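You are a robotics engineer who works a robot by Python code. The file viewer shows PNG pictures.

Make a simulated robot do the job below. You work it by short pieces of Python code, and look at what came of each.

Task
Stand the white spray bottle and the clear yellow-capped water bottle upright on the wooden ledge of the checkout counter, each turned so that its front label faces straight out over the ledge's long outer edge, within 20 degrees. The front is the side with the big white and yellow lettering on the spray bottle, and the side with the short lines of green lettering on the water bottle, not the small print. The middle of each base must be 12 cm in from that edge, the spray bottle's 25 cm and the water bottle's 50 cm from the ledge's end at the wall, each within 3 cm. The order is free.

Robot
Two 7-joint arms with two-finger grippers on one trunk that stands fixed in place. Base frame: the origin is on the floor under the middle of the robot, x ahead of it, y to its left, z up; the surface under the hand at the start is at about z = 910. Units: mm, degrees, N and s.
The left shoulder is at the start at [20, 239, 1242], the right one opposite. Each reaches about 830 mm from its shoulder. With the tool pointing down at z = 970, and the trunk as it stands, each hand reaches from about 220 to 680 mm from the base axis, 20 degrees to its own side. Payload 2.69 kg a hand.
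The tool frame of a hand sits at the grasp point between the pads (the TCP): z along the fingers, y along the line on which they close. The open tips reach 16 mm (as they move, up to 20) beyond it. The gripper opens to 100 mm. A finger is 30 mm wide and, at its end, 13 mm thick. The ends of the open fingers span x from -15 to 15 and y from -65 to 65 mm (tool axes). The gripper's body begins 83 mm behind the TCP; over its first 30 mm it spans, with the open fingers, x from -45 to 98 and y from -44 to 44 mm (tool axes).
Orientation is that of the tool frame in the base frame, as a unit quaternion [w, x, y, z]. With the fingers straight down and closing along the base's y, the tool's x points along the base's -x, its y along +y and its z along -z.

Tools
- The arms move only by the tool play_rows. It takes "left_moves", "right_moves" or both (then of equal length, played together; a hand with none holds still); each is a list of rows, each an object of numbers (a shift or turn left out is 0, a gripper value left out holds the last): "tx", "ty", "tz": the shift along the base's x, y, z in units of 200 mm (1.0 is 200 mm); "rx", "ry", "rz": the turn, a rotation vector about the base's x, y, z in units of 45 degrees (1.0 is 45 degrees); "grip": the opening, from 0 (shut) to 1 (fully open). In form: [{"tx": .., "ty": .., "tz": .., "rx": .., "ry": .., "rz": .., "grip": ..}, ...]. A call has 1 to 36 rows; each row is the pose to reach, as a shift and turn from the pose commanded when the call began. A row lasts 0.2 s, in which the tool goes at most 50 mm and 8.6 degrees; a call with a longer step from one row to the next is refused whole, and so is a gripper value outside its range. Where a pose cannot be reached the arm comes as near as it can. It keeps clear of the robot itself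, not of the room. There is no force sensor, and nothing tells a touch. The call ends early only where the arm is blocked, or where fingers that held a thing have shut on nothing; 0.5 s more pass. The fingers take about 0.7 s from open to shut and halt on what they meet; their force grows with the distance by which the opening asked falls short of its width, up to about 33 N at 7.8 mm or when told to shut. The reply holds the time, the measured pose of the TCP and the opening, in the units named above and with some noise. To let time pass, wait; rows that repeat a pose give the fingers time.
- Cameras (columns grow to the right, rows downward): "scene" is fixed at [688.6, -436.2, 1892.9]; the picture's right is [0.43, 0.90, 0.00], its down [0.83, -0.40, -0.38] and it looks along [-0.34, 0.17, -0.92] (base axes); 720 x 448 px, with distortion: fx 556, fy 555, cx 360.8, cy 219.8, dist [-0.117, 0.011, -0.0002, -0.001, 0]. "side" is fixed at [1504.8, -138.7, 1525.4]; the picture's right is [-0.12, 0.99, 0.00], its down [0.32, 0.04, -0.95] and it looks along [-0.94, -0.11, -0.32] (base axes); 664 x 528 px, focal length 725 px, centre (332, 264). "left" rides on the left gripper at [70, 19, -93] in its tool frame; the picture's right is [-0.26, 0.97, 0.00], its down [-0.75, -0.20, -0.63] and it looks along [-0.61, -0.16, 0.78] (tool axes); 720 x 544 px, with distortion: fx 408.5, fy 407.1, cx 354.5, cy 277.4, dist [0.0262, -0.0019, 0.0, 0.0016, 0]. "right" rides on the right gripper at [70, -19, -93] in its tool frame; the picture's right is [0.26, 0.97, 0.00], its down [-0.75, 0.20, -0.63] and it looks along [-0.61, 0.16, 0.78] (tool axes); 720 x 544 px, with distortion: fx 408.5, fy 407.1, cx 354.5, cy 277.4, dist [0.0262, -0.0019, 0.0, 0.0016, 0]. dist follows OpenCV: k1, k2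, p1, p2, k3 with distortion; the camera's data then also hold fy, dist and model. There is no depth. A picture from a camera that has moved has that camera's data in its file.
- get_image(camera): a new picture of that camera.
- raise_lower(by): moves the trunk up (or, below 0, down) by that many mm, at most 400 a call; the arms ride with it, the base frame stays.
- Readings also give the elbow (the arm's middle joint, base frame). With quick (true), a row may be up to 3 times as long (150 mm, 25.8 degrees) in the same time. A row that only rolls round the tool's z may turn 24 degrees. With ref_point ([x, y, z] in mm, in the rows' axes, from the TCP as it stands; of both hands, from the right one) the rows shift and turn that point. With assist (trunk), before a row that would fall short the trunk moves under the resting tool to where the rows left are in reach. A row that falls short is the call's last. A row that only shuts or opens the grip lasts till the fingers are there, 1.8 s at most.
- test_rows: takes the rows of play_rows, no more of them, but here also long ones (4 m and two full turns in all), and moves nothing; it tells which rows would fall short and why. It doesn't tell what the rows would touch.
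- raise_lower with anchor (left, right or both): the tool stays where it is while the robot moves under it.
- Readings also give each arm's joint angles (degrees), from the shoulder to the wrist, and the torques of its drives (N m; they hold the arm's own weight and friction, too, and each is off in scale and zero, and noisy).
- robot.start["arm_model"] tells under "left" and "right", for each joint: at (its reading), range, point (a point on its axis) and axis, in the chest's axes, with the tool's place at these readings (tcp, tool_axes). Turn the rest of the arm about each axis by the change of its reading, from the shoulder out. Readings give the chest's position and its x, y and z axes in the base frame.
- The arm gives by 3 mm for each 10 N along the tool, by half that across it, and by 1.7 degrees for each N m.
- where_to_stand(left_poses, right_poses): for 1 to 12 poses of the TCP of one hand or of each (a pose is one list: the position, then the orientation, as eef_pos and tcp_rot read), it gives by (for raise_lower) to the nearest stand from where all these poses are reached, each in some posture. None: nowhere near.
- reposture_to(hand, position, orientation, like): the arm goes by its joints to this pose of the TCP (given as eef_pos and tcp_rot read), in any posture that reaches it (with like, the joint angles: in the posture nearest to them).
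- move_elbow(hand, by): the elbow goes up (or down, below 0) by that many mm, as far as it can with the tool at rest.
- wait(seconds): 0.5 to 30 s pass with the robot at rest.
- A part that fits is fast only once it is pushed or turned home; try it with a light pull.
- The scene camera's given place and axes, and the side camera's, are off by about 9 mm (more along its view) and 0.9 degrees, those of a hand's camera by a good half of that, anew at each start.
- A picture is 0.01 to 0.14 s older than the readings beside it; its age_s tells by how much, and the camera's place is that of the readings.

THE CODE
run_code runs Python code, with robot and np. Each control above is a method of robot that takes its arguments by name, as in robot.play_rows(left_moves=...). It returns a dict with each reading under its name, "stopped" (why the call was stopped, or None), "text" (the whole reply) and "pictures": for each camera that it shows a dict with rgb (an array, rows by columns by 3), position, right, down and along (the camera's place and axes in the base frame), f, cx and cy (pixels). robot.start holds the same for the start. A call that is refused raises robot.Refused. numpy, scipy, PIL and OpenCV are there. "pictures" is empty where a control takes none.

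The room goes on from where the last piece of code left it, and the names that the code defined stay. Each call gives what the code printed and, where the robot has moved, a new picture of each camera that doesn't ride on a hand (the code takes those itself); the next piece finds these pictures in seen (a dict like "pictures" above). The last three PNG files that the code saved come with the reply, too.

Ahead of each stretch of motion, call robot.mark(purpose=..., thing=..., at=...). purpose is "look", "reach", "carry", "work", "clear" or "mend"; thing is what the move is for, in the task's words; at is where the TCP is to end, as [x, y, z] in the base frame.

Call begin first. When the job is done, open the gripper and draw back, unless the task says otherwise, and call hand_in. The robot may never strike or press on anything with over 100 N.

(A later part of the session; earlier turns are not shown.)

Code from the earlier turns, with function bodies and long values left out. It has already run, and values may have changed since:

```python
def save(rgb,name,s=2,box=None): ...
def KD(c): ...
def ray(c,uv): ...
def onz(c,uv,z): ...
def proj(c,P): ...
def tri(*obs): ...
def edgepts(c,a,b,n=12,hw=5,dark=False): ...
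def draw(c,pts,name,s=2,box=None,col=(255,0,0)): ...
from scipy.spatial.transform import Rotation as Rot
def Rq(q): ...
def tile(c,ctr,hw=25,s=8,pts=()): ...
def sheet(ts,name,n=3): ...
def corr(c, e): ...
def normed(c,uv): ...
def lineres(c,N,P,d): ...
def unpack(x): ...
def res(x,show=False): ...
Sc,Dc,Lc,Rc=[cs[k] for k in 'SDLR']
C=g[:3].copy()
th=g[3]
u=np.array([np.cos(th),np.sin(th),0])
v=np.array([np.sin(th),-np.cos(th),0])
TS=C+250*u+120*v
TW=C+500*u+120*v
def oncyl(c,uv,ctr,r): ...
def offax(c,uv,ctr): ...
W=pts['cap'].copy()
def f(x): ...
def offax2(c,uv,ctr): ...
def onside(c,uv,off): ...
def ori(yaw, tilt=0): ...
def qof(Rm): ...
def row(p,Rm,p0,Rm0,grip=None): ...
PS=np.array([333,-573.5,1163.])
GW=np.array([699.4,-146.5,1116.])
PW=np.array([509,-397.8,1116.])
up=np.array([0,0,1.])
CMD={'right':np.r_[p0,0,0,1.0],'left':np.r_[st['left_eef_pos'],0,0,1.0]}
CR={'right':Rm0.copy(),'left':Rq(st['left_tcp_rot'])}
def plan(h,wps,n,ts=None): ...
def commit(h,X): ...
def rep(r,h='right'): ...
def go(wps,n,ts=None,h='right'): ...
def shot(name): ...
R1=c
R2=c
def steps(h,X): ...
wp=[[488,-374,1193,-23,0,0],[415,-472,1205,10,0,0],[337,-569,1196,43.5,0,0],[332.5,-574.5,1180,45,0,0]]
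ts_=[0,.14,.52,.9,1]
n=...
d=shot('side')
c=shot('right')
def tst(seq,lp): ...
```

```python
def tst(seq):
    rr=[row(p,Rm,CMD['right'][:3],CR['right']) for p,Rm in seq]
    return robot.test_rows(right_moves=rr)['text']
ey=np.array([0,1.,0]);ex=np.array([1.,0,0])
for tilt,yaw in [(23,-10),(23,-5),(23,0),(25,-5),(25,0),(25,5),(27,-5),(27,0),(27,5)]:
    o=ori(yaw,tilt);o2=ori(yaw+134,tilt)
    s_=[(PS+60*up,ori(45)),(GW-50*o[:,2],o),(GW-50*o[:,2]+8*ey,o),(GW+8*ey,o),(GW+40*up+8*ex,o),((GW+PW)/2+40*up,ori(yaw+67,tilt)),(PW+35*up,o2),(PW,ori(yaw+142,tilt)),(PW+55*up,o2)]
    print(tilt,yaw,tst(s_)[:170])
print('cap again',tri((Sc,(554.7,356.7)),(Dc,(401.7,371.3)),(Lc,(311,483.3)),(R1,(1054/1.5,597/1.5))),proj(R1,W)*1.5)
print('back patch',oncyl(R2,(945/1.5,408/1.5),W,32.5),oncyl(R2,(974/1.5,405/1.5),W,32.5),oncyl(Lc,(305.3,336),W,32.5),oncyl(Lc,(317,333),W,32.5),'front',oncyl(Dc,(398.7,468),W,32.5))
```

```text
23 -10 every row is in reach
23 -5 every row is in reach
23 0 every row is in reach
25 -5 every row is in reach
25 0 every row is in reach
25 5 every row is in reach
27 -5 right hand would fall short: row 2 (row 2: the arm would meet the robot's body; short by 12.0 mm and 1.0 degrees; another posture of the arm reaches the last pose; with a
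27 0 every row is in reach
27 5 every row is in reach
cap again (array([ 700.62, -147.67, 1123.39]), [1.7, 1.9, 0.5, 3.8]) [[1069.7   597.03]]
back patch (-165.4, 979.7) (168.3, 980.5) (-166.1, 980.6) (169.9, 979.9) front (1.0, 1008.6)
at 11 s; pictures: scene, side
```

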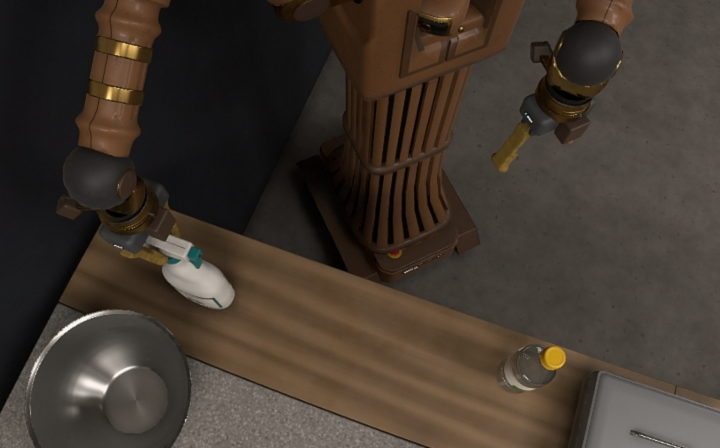

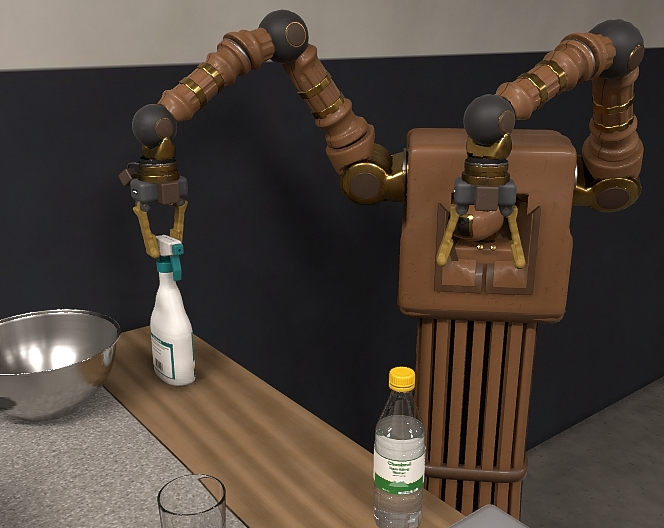

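```python
robot.mark(purpose='clear',thing='white spray bottle',at=[332.5,-574.5,1210])
r=robot.play_rows(right_moves=[{'tz':-.004,'grip':.2},{'tz':-.005,'grip':.35},{'tz':-.005,'grip':.6},{'tz':0,'grip':.7},{'tz':.04,'grip':.7},{'tz':.13,'grip':.7},{'tz':.21,'grip':.7},{'tz':.25,'grip':.7}])
CMD['right'][2]+=50;CMD['right'][5]=.7;rep(r)
R4=shot('right')
ok=r['stopped'] is None and r['right_width']>60 and r['right_eef_pos'][2]>1208
if ok:
    robot.mark(purpose='reach',thing='clear yellow-capped water bottle',at=[699.4,-146.5,1118])
    wp=[[480,-400,1225,24,10,.7],[655,-175,1190,2,23,.7],[681,-147,1158,0,24,.7]]
    n=20
    while steps('right',plan('right',wp,n)[1])[0].max()>46: n+=1
    r=go(wp,n)
c=shot('right');R5=c
draw(c,proj(c,[W]+[W+15.5*np.array([np.cos(a),np.sin(a),0]) for a in np.arange(0,6.28,.4)]),'a.png',1.5)
d=shot('side');draw(d,proj(d,[TS]),'b.png',2)
```

```text
stopped None t 13.8 pos [332.2, -573.9, 1215.6] yaw 45.0 tilt 0.3 w 69.7
 j [166.0, 20.3, -44.5, 90.6, -3.5, -64.6, -91.5] tq [9.17, -10.69, 0.55, -6.75, -0.01, -0.05, 0.06] elbow [110.9, -369.8, 1522.6] wall gap 238 chest [21.6, -0.4, 1241.1]
stopped None t 18.4 pos [677.3, -145.4, 1159.6] yaw 0.1 tilt 23.8 w 69.7
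 j [129.4, -16.5, -11.2, 58.1, 20.1, -48.4, -0.7] tq [20.19, 2.14, -1.74, -6.36, 0.14, 0.51, -0.07] elbow [278.1, -153.4, 1413.8] wall gap 509 chest [21.8, -0.5, 1241.5]
at 18 s; pictures: scene, side, a.png, b.png
```

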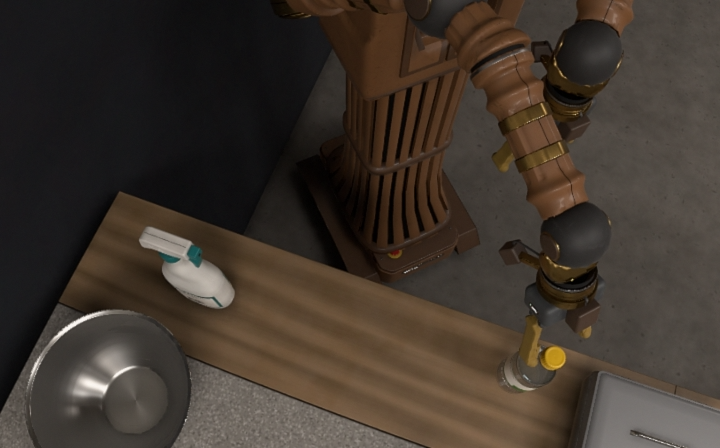

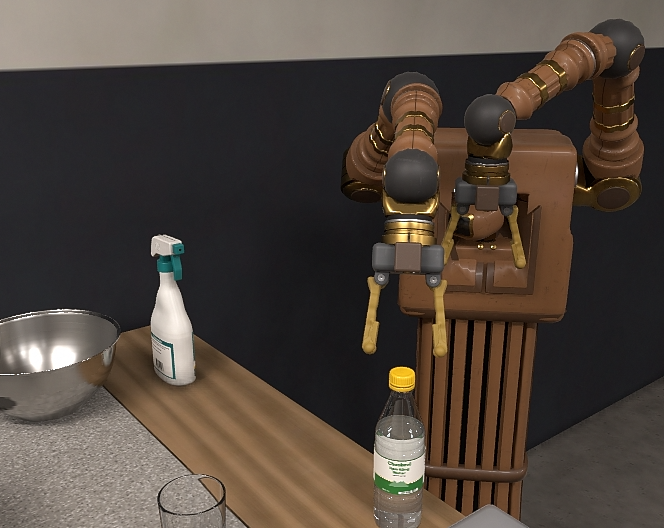

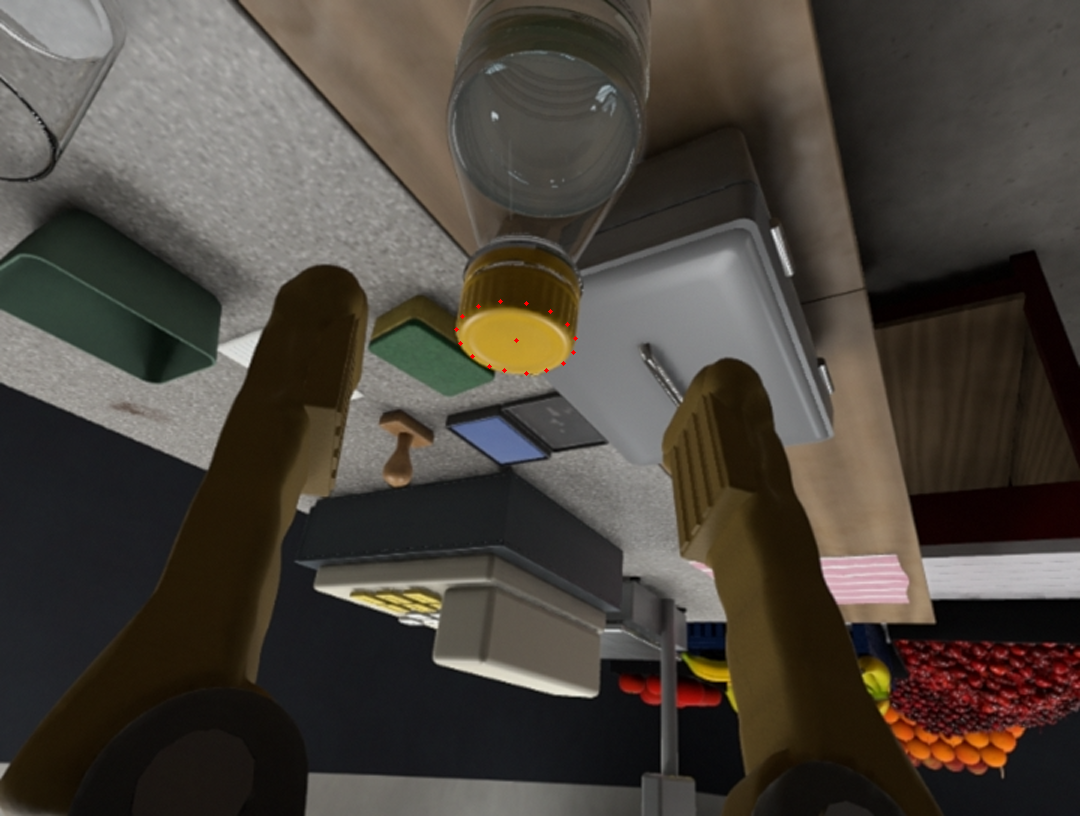

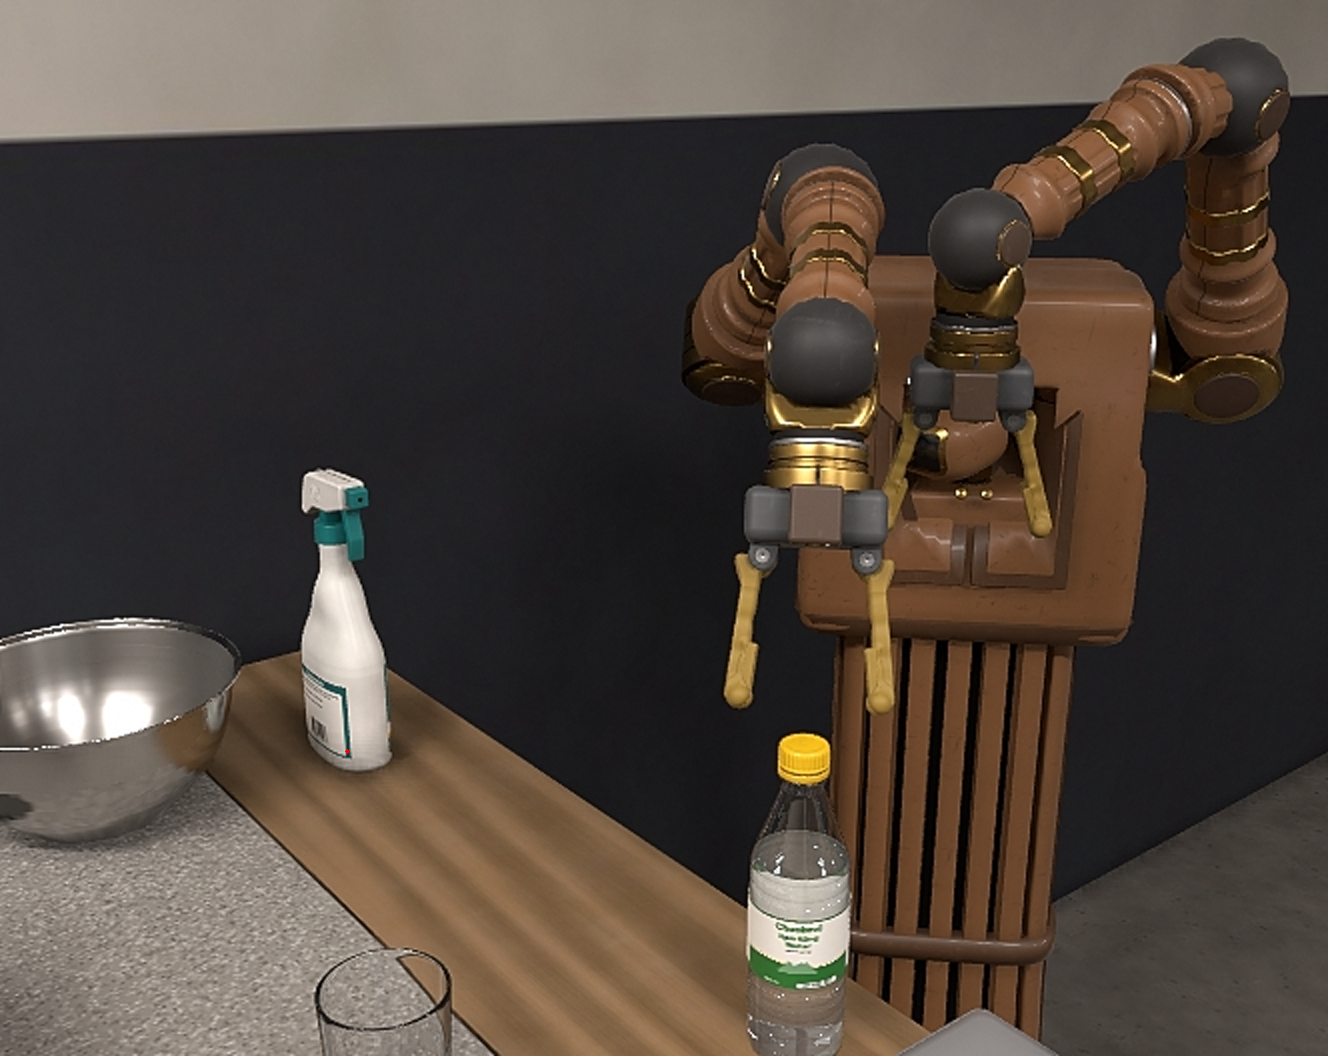

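```python
r=go([[700.5,-147.7,1115,0,24,.55]],5)
if r and r['stopped'] is None:
    R6=shot('right')
    r=robot.play_rows(right_moves=[{'grip':0.0}]);CMD['right'][5]=0;rep(r);gw=r
c=shot('right');R7=c
draw(c,proj(c,[W]+[W+15.5*np.array([np.cos(a),np.sin(a),0]) for a in np.arange(0,6.28,.4)]),'a.png',1.5)
d=shot('side');draw(d,[],'b.png',4,(330,270,480,528))
wp=[[697,-153,1143,2,24,0],[604,-272,1155,66,24,0],[513,-393,1146,131,24,0],[509,-397.8,1131,133.5,24,0]];ts_=[0,.09,.51,.93,1]
n=24
while steps('right',plan('right',wp,n,ts_)[1])[1].max()>8.2: n+=1
print(n,robot.test_rows(right_moves=plan('right',wp,n,ts_)[0])['text'])
```

```text
stopped None t 20.8 pos [699.4, -147.2, 1116.3] yaw -0.2 tilt 23.5 w 54.0
 j [120.9, -15.4, -12.5, 50.1, 19.0, -47.9, 1.0] tq [20.42, 2.2, -1.83, -7.08, -0.01, 0.41, -0.01] elbow [302.2, -158.9, 1378.9] wall gap 523 chest [21.8, -0.5, 1241.5]
stopped None t 21.8 pos [699.5, -147.5, 1115.1] yaw 0.1 tilt 23.8 w 25.5
 j [121.1, -15.4, -12.3, 50.6, 19.0, -47.4, 0.6] tq [20.95, 1.54, -1.87, -7.23, 0.12, 0.52, 0.01] elbow [301.8, -159.0, 1379.0] wall gap 522 chest [21.9, -0.5, 1241.5]
32 every row is in reach
at 22 s; pictures: scene, side, a.png, b.png
```

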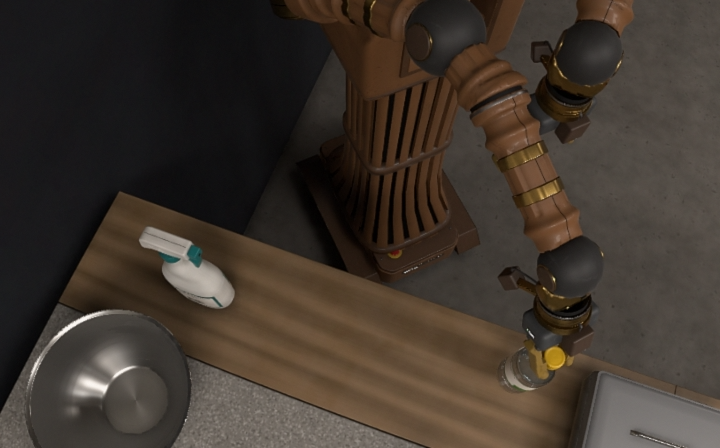

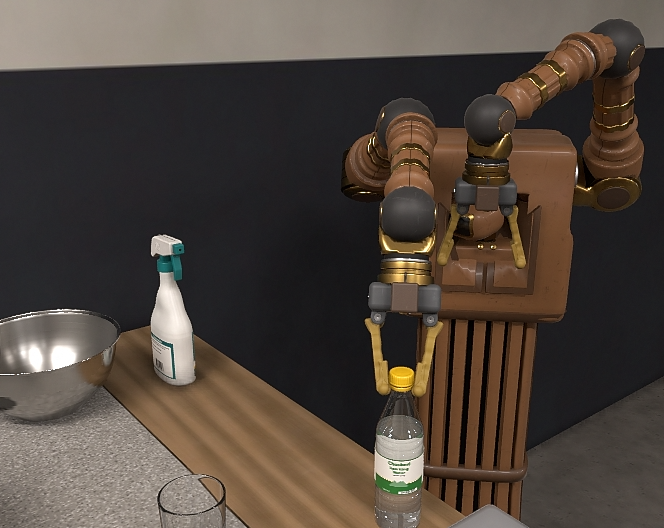

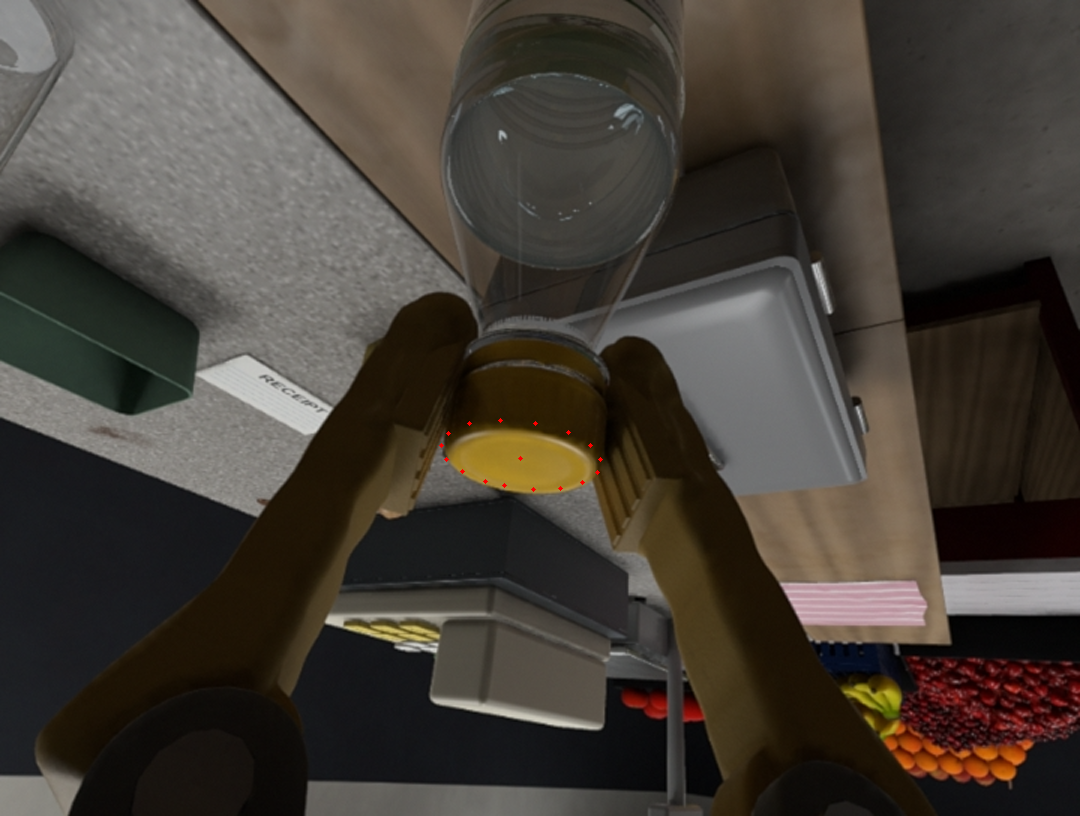

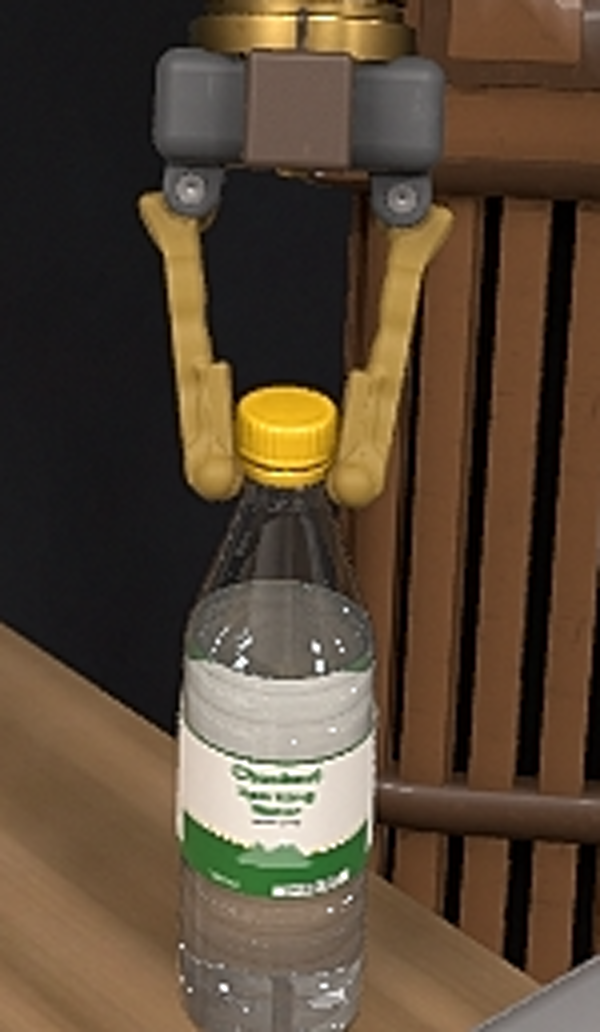

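```python
robot.mark(purpose='carry',thing='clear yellow-capped water bottle',at=[509,-397.8,1114])
r=go(wp,n,ts_)
c=shot('right');R8=c
draw(c,proj(R7,[W]+[W+15.5*np.array([np.cos(a),np.sin(a),0]) for a in np.arange(0,6.28,.4)]),'a.png',1.5)
ring=lambda p,r_:[p+r_*np.array([np.cos(a),np.sin(a),0]) for a in np.arange(0,6.28,.4)]
d=shot('side');draw(d,proj(d,ring(TW+16*up,32.5)+[TW+233*up]),'b.png',4,(160,220,320,470))
s=shot('scene');draw(s,proj(s,ring(TW+16*up,32.5)+[TW+233*up]),'c.png',5,(240,240,420,400))
```

```text
stopped None t 29.1 pos [506.6, -396.8, 1131.3] yaw 133.4 tilt 24.5 w 25.5
 j [128.3, 31.7, 12.5, 56.9, -15.7, -91.5, -143.6] tq [19.14, -6.35, 3.48, -6.56, 0.5, -0.61, 0.02] elbow [256.5, -403.6, 1391.0] wall gap 317 chest [22.1, -0.8, 1241.1]
at 29 s; pictures: scene, side, a.png, b.png, c.png
```

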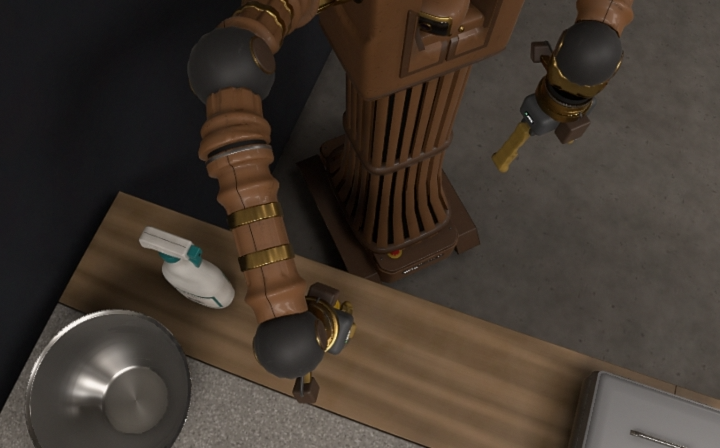

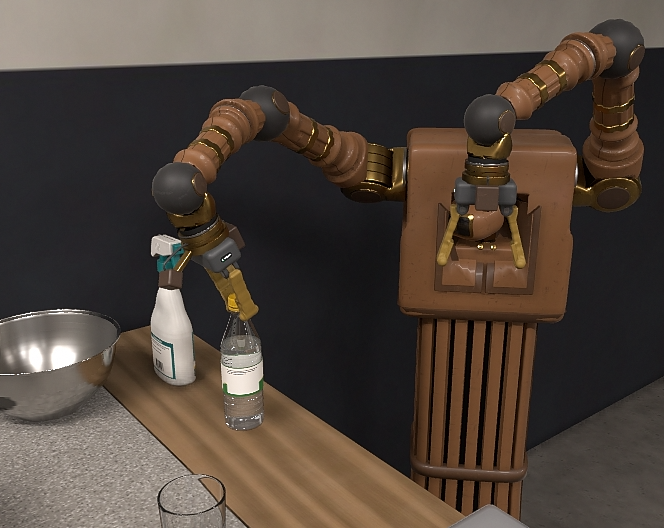

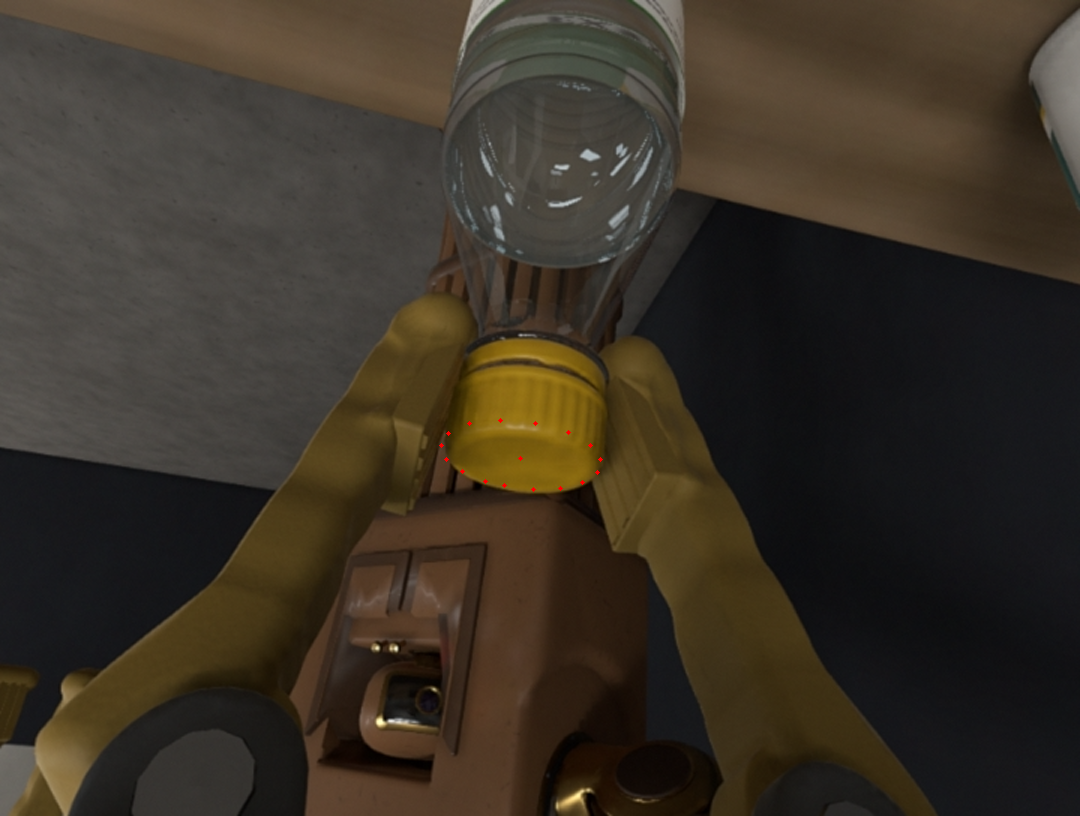

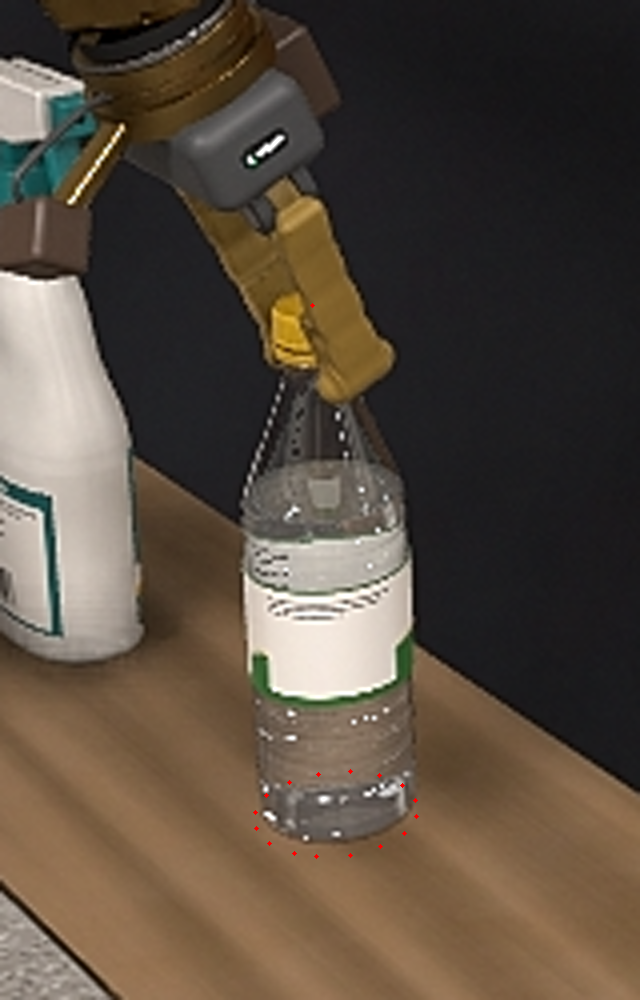

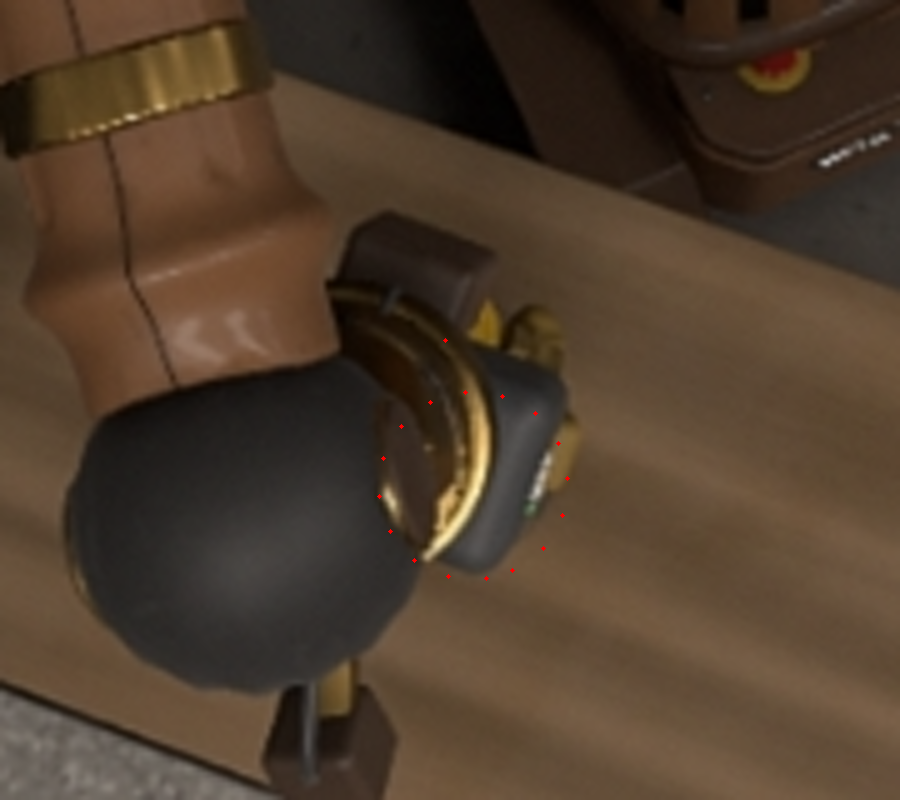

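```python
r=go([[510,-398.3,1112.5,133.5,23.7,0]],5)
d=shot('side');draw(d,proj(d,ring(TW,32.5)+[TW+217*up]),'b.png',4,(160,220,320,470))
c=shot('right');draw(c,proj(R7,[W]+ring(W,15.5)),'a.png',1)
sv=CMD['right'].copy();CMD['right'][5]=.7
wpc=[[514,-402,1160,133.5,21,.8],[505,-390,1215,126,11,.95],[490,-375,1245,118,4,1]]
rows,X=plan('right',wpc,9);print(steps('right',X),robot.test_rows(right_moves=rows)['text']);CMD['right']=sv
```

```text
stopped None t 30.4 pos [508.9, -397.5, 1115.8] yaw 133.5 tilt 24.1 w 25.5
 j [127.2, 32.0, 12.5, 58.0, -16.0, -89.1, -144.0] tq [17.09, -5.67, 2.97, -5.71, 0.33, -0.06, 0.0] elbow [257.3, -404.0, 1386.3] wall gap 318 chest [21.5, -0.5, 1241.2]
(array([ 6.43, 18.4 , 24.12, 21.52, 20.22, 18.5 , 17.48, 11.7 ,  3.84]), array([0.18, 0.83, 1.8 , 3.38, 5.12, 5.03, 4.9 , 3.51, 1.2 ])) every row is in reach
at 30 s; pictures: scene, side, b.png, a.png
```

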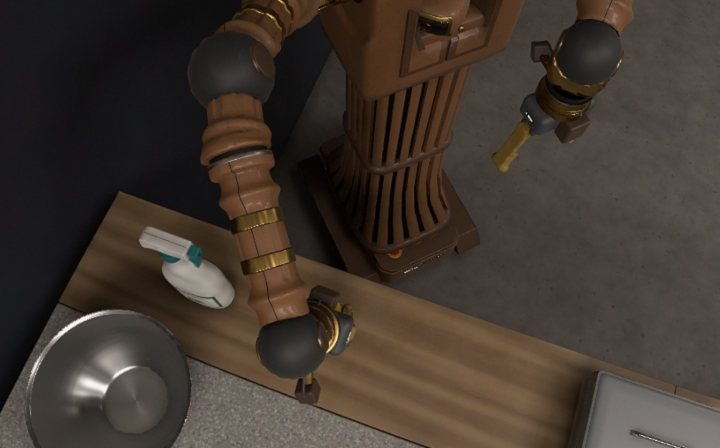

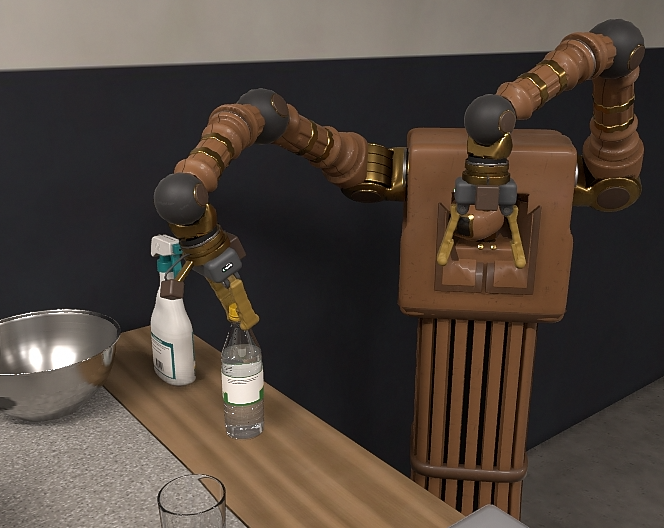

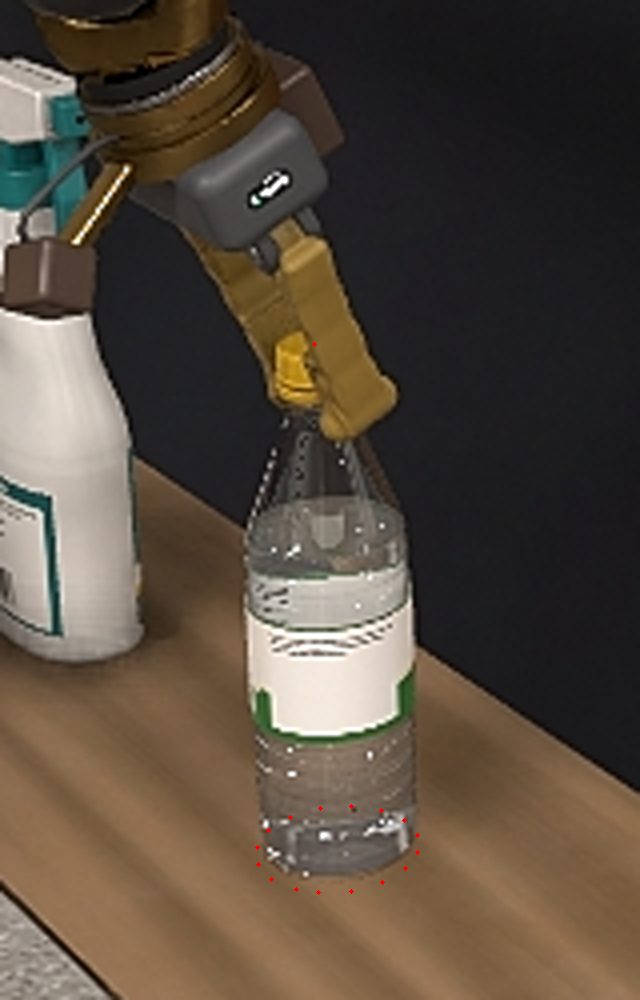

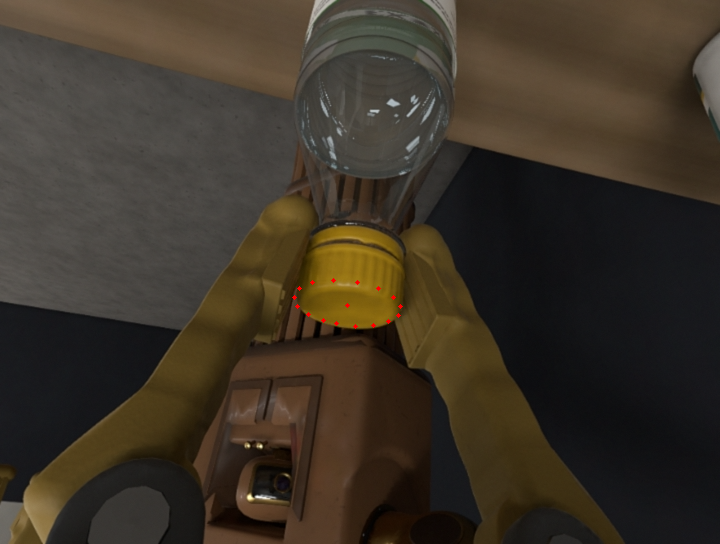

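```python
robot.mark(purpose='clear',thing='clear yellow-capped water bottle',at=[440,-335,1245])
r=robot.play_rows(right_moves=[{'grip':.22},{'grip':.38},{'grip':.7}]);CMD['right'][5]=.7;rep(r)
if r['right_width']>60:
    r=go([[514,-402,1165,133.5,21,.8],[492,-380,1218,126,11,.95],[440,-335,1245,115,0,1]],10)
d=shot('side');s=shot('scene');c=shot('right');l=shot('left')
draw(d,proj(d,ring(TW,32.5)+[TW+217*up,TS,TS+272*up]),'a.png',4,(120,220,320,470))
draw(s,proj(s,ring(TW,32.5)+[TW+217*up,TS,TS+272*up]),'b.png',4,(50,170,400,400))
draw(l,[],'c.png',1.5)
```

```text
stopped None t 31.7 pos [508.4, -398.3, 1112.8] yaw 133.3 tilt 24.0 w 70.3
 j [127.0, 32.0, 12.5, 58.1, -15.9, -88.8, -143.8] tq [17.63, -4.92, 2.88, -5.0, 0.3, -0.28, -0.03] elbow [258.7, -402.1, 1382.7] wall gap 320 chest [21.7, -0.4, 1241.1]
stopped None t 34.2 pos [437.0, -334.6, 1246.7] yaw 115.3 tilt 0.2 w 99.9
 j [166.0, 18.7, 1.4, 96.1, -19.7, -69.8, -111.7] tq [12.18, -4.97, 2.39, -6.0, 0.05, 0.0, 0.02] elbow [121.1, -341.7, 1529.1] wall gap 265 chest [21.7, -0.5, 1240.7]
at 34 s; pictures: scene, side, a.png, b.png, c.png
```

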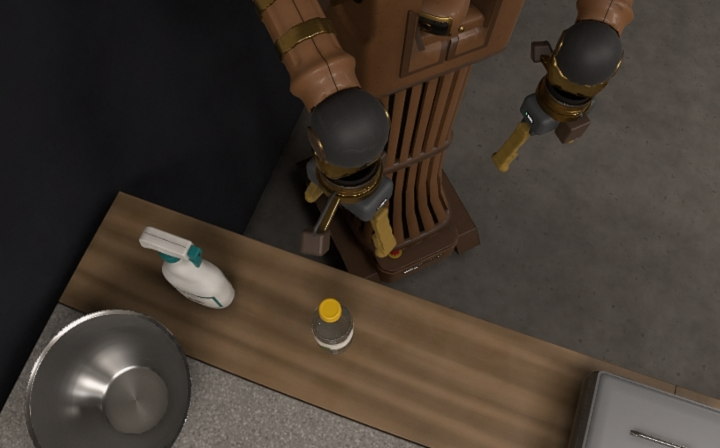

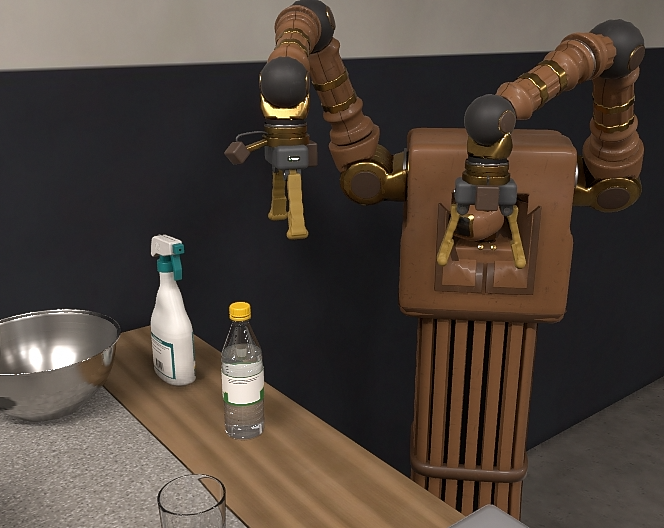

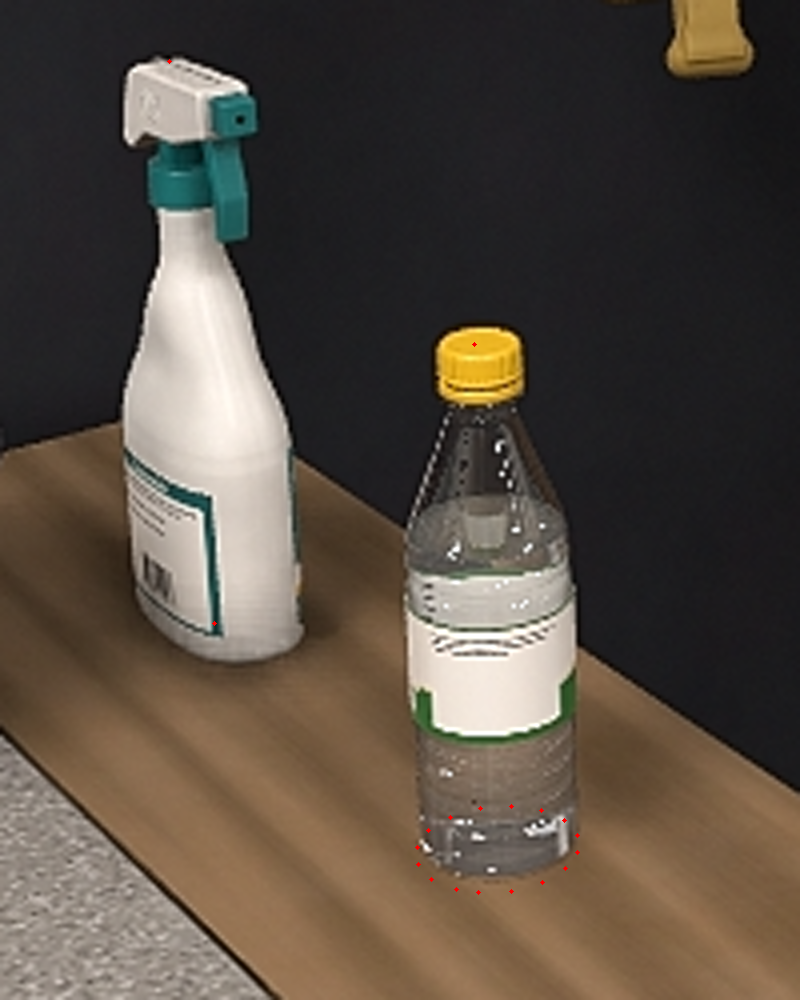

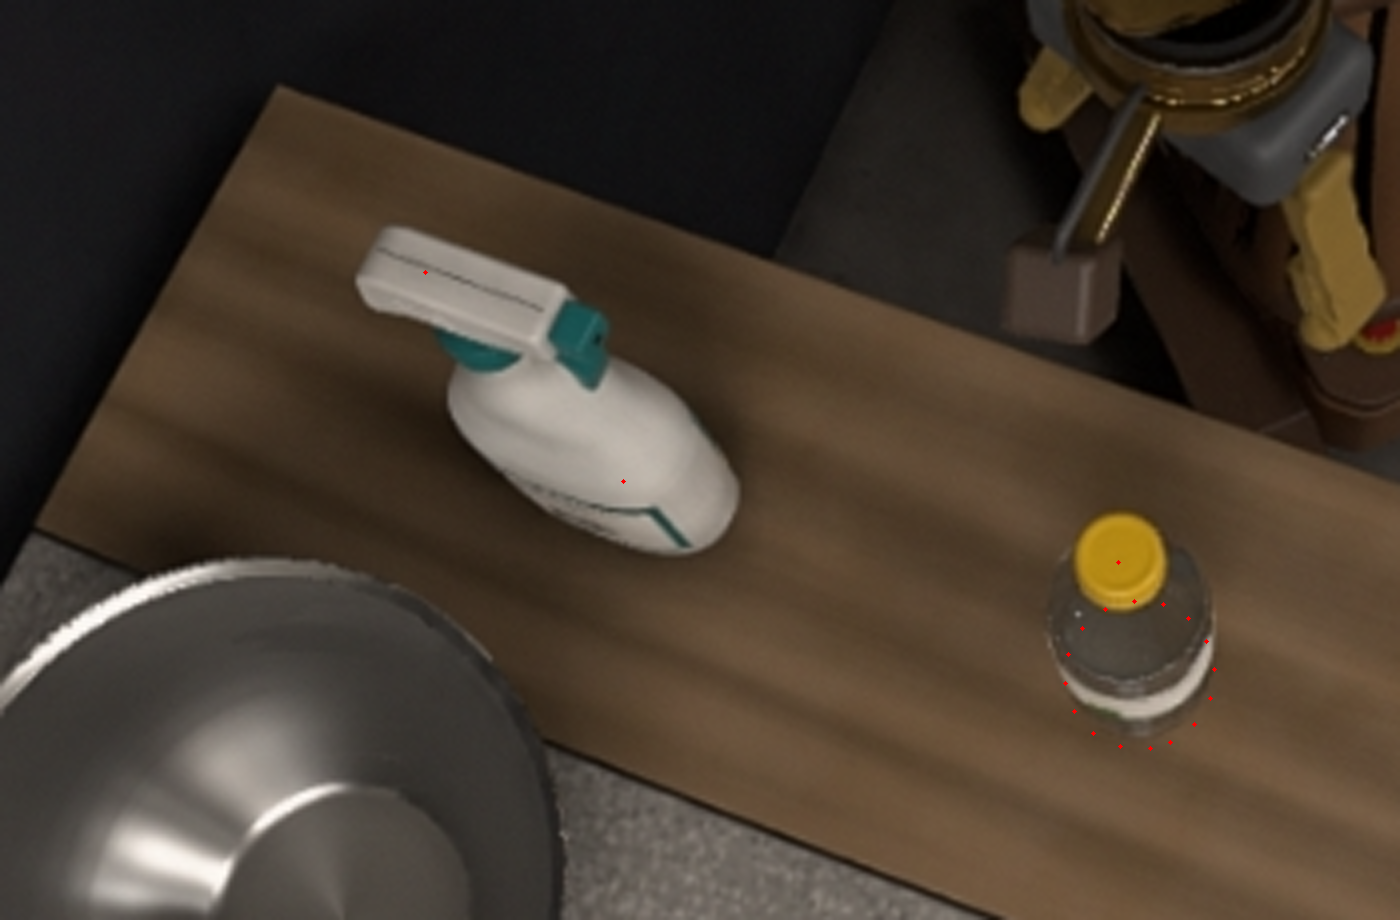

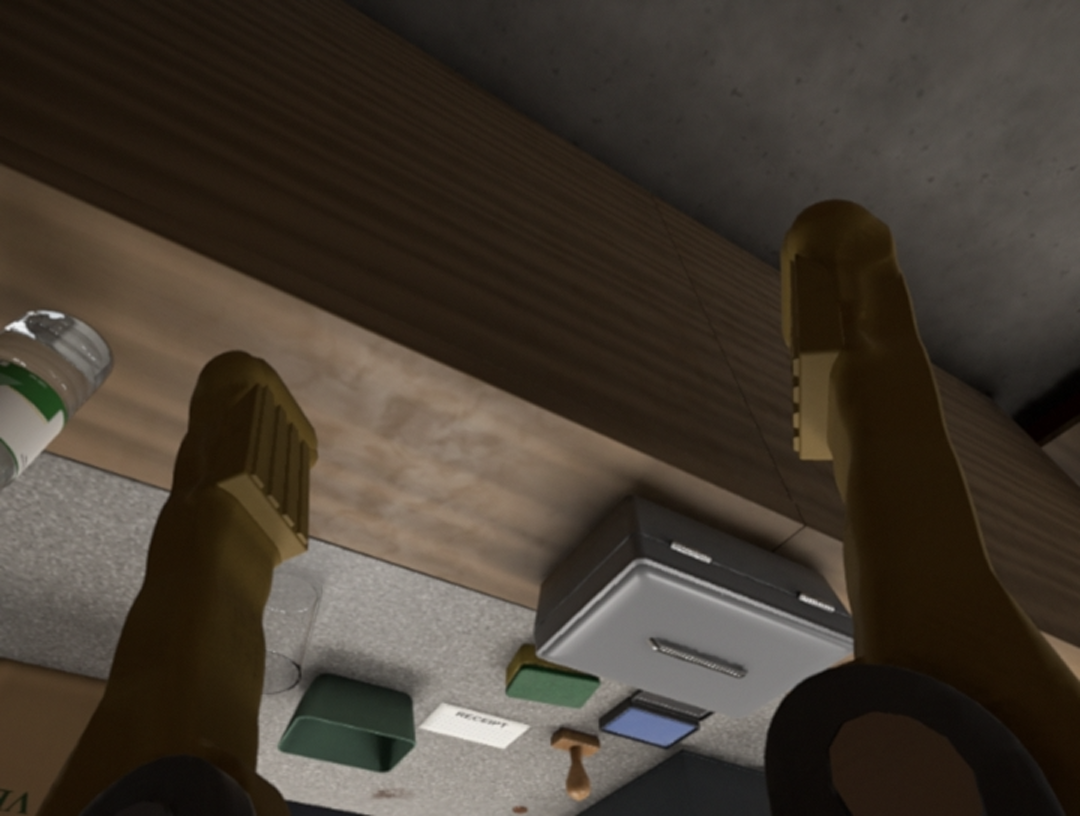

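```python
fs=lambda x,y:(50+(x+.5)/4-.5,170+(y+.5)/4-.5);fdd=lambda x,y:(120+(x+.5)/4-.5,220+(y+.5)/4-.5)
Wf,e=tri((s,fs(1121,555)),(d,fdd(480,343)));print('water',Wf,e,'from wall end %.0f, in from edge %.0f'%((Wf-C)@u,(Wf-C)@v))
az=oncyl(d,fdd(431,712),Wf,32.5);print('back patch edge',az,'-> front',az[0]+165.8+1)
a=onz(s,fs(378,248),1179);b=onz(s,fs(543,310),1178.6);yaw=np.degrees(np.arctan2(*(b-a)[1::-1]))
ctr=b-43*(b-a)/np.linalg.norm(b-a);print('spray from wall end %.0f, in from edge %.0f, front %.1f; outward is %.1f'%((ctr-C)@u,(ctr-C)@v,yaw+90,np.degrees(th)+90))
```

```text
water [ 507.04 -395.86 1123.94] [0.0, 0.0] from wall end 500, in from edge 117
back patch edge (-36.2, 980.5) -> front 130.60000000000002
spray from wall end 251, in from edge 118, front 134.9; outward is 135.0
at 34 s; pictures: none, as the robot has not moved
```

Request:
hand_in()

```text
Handed in.
```

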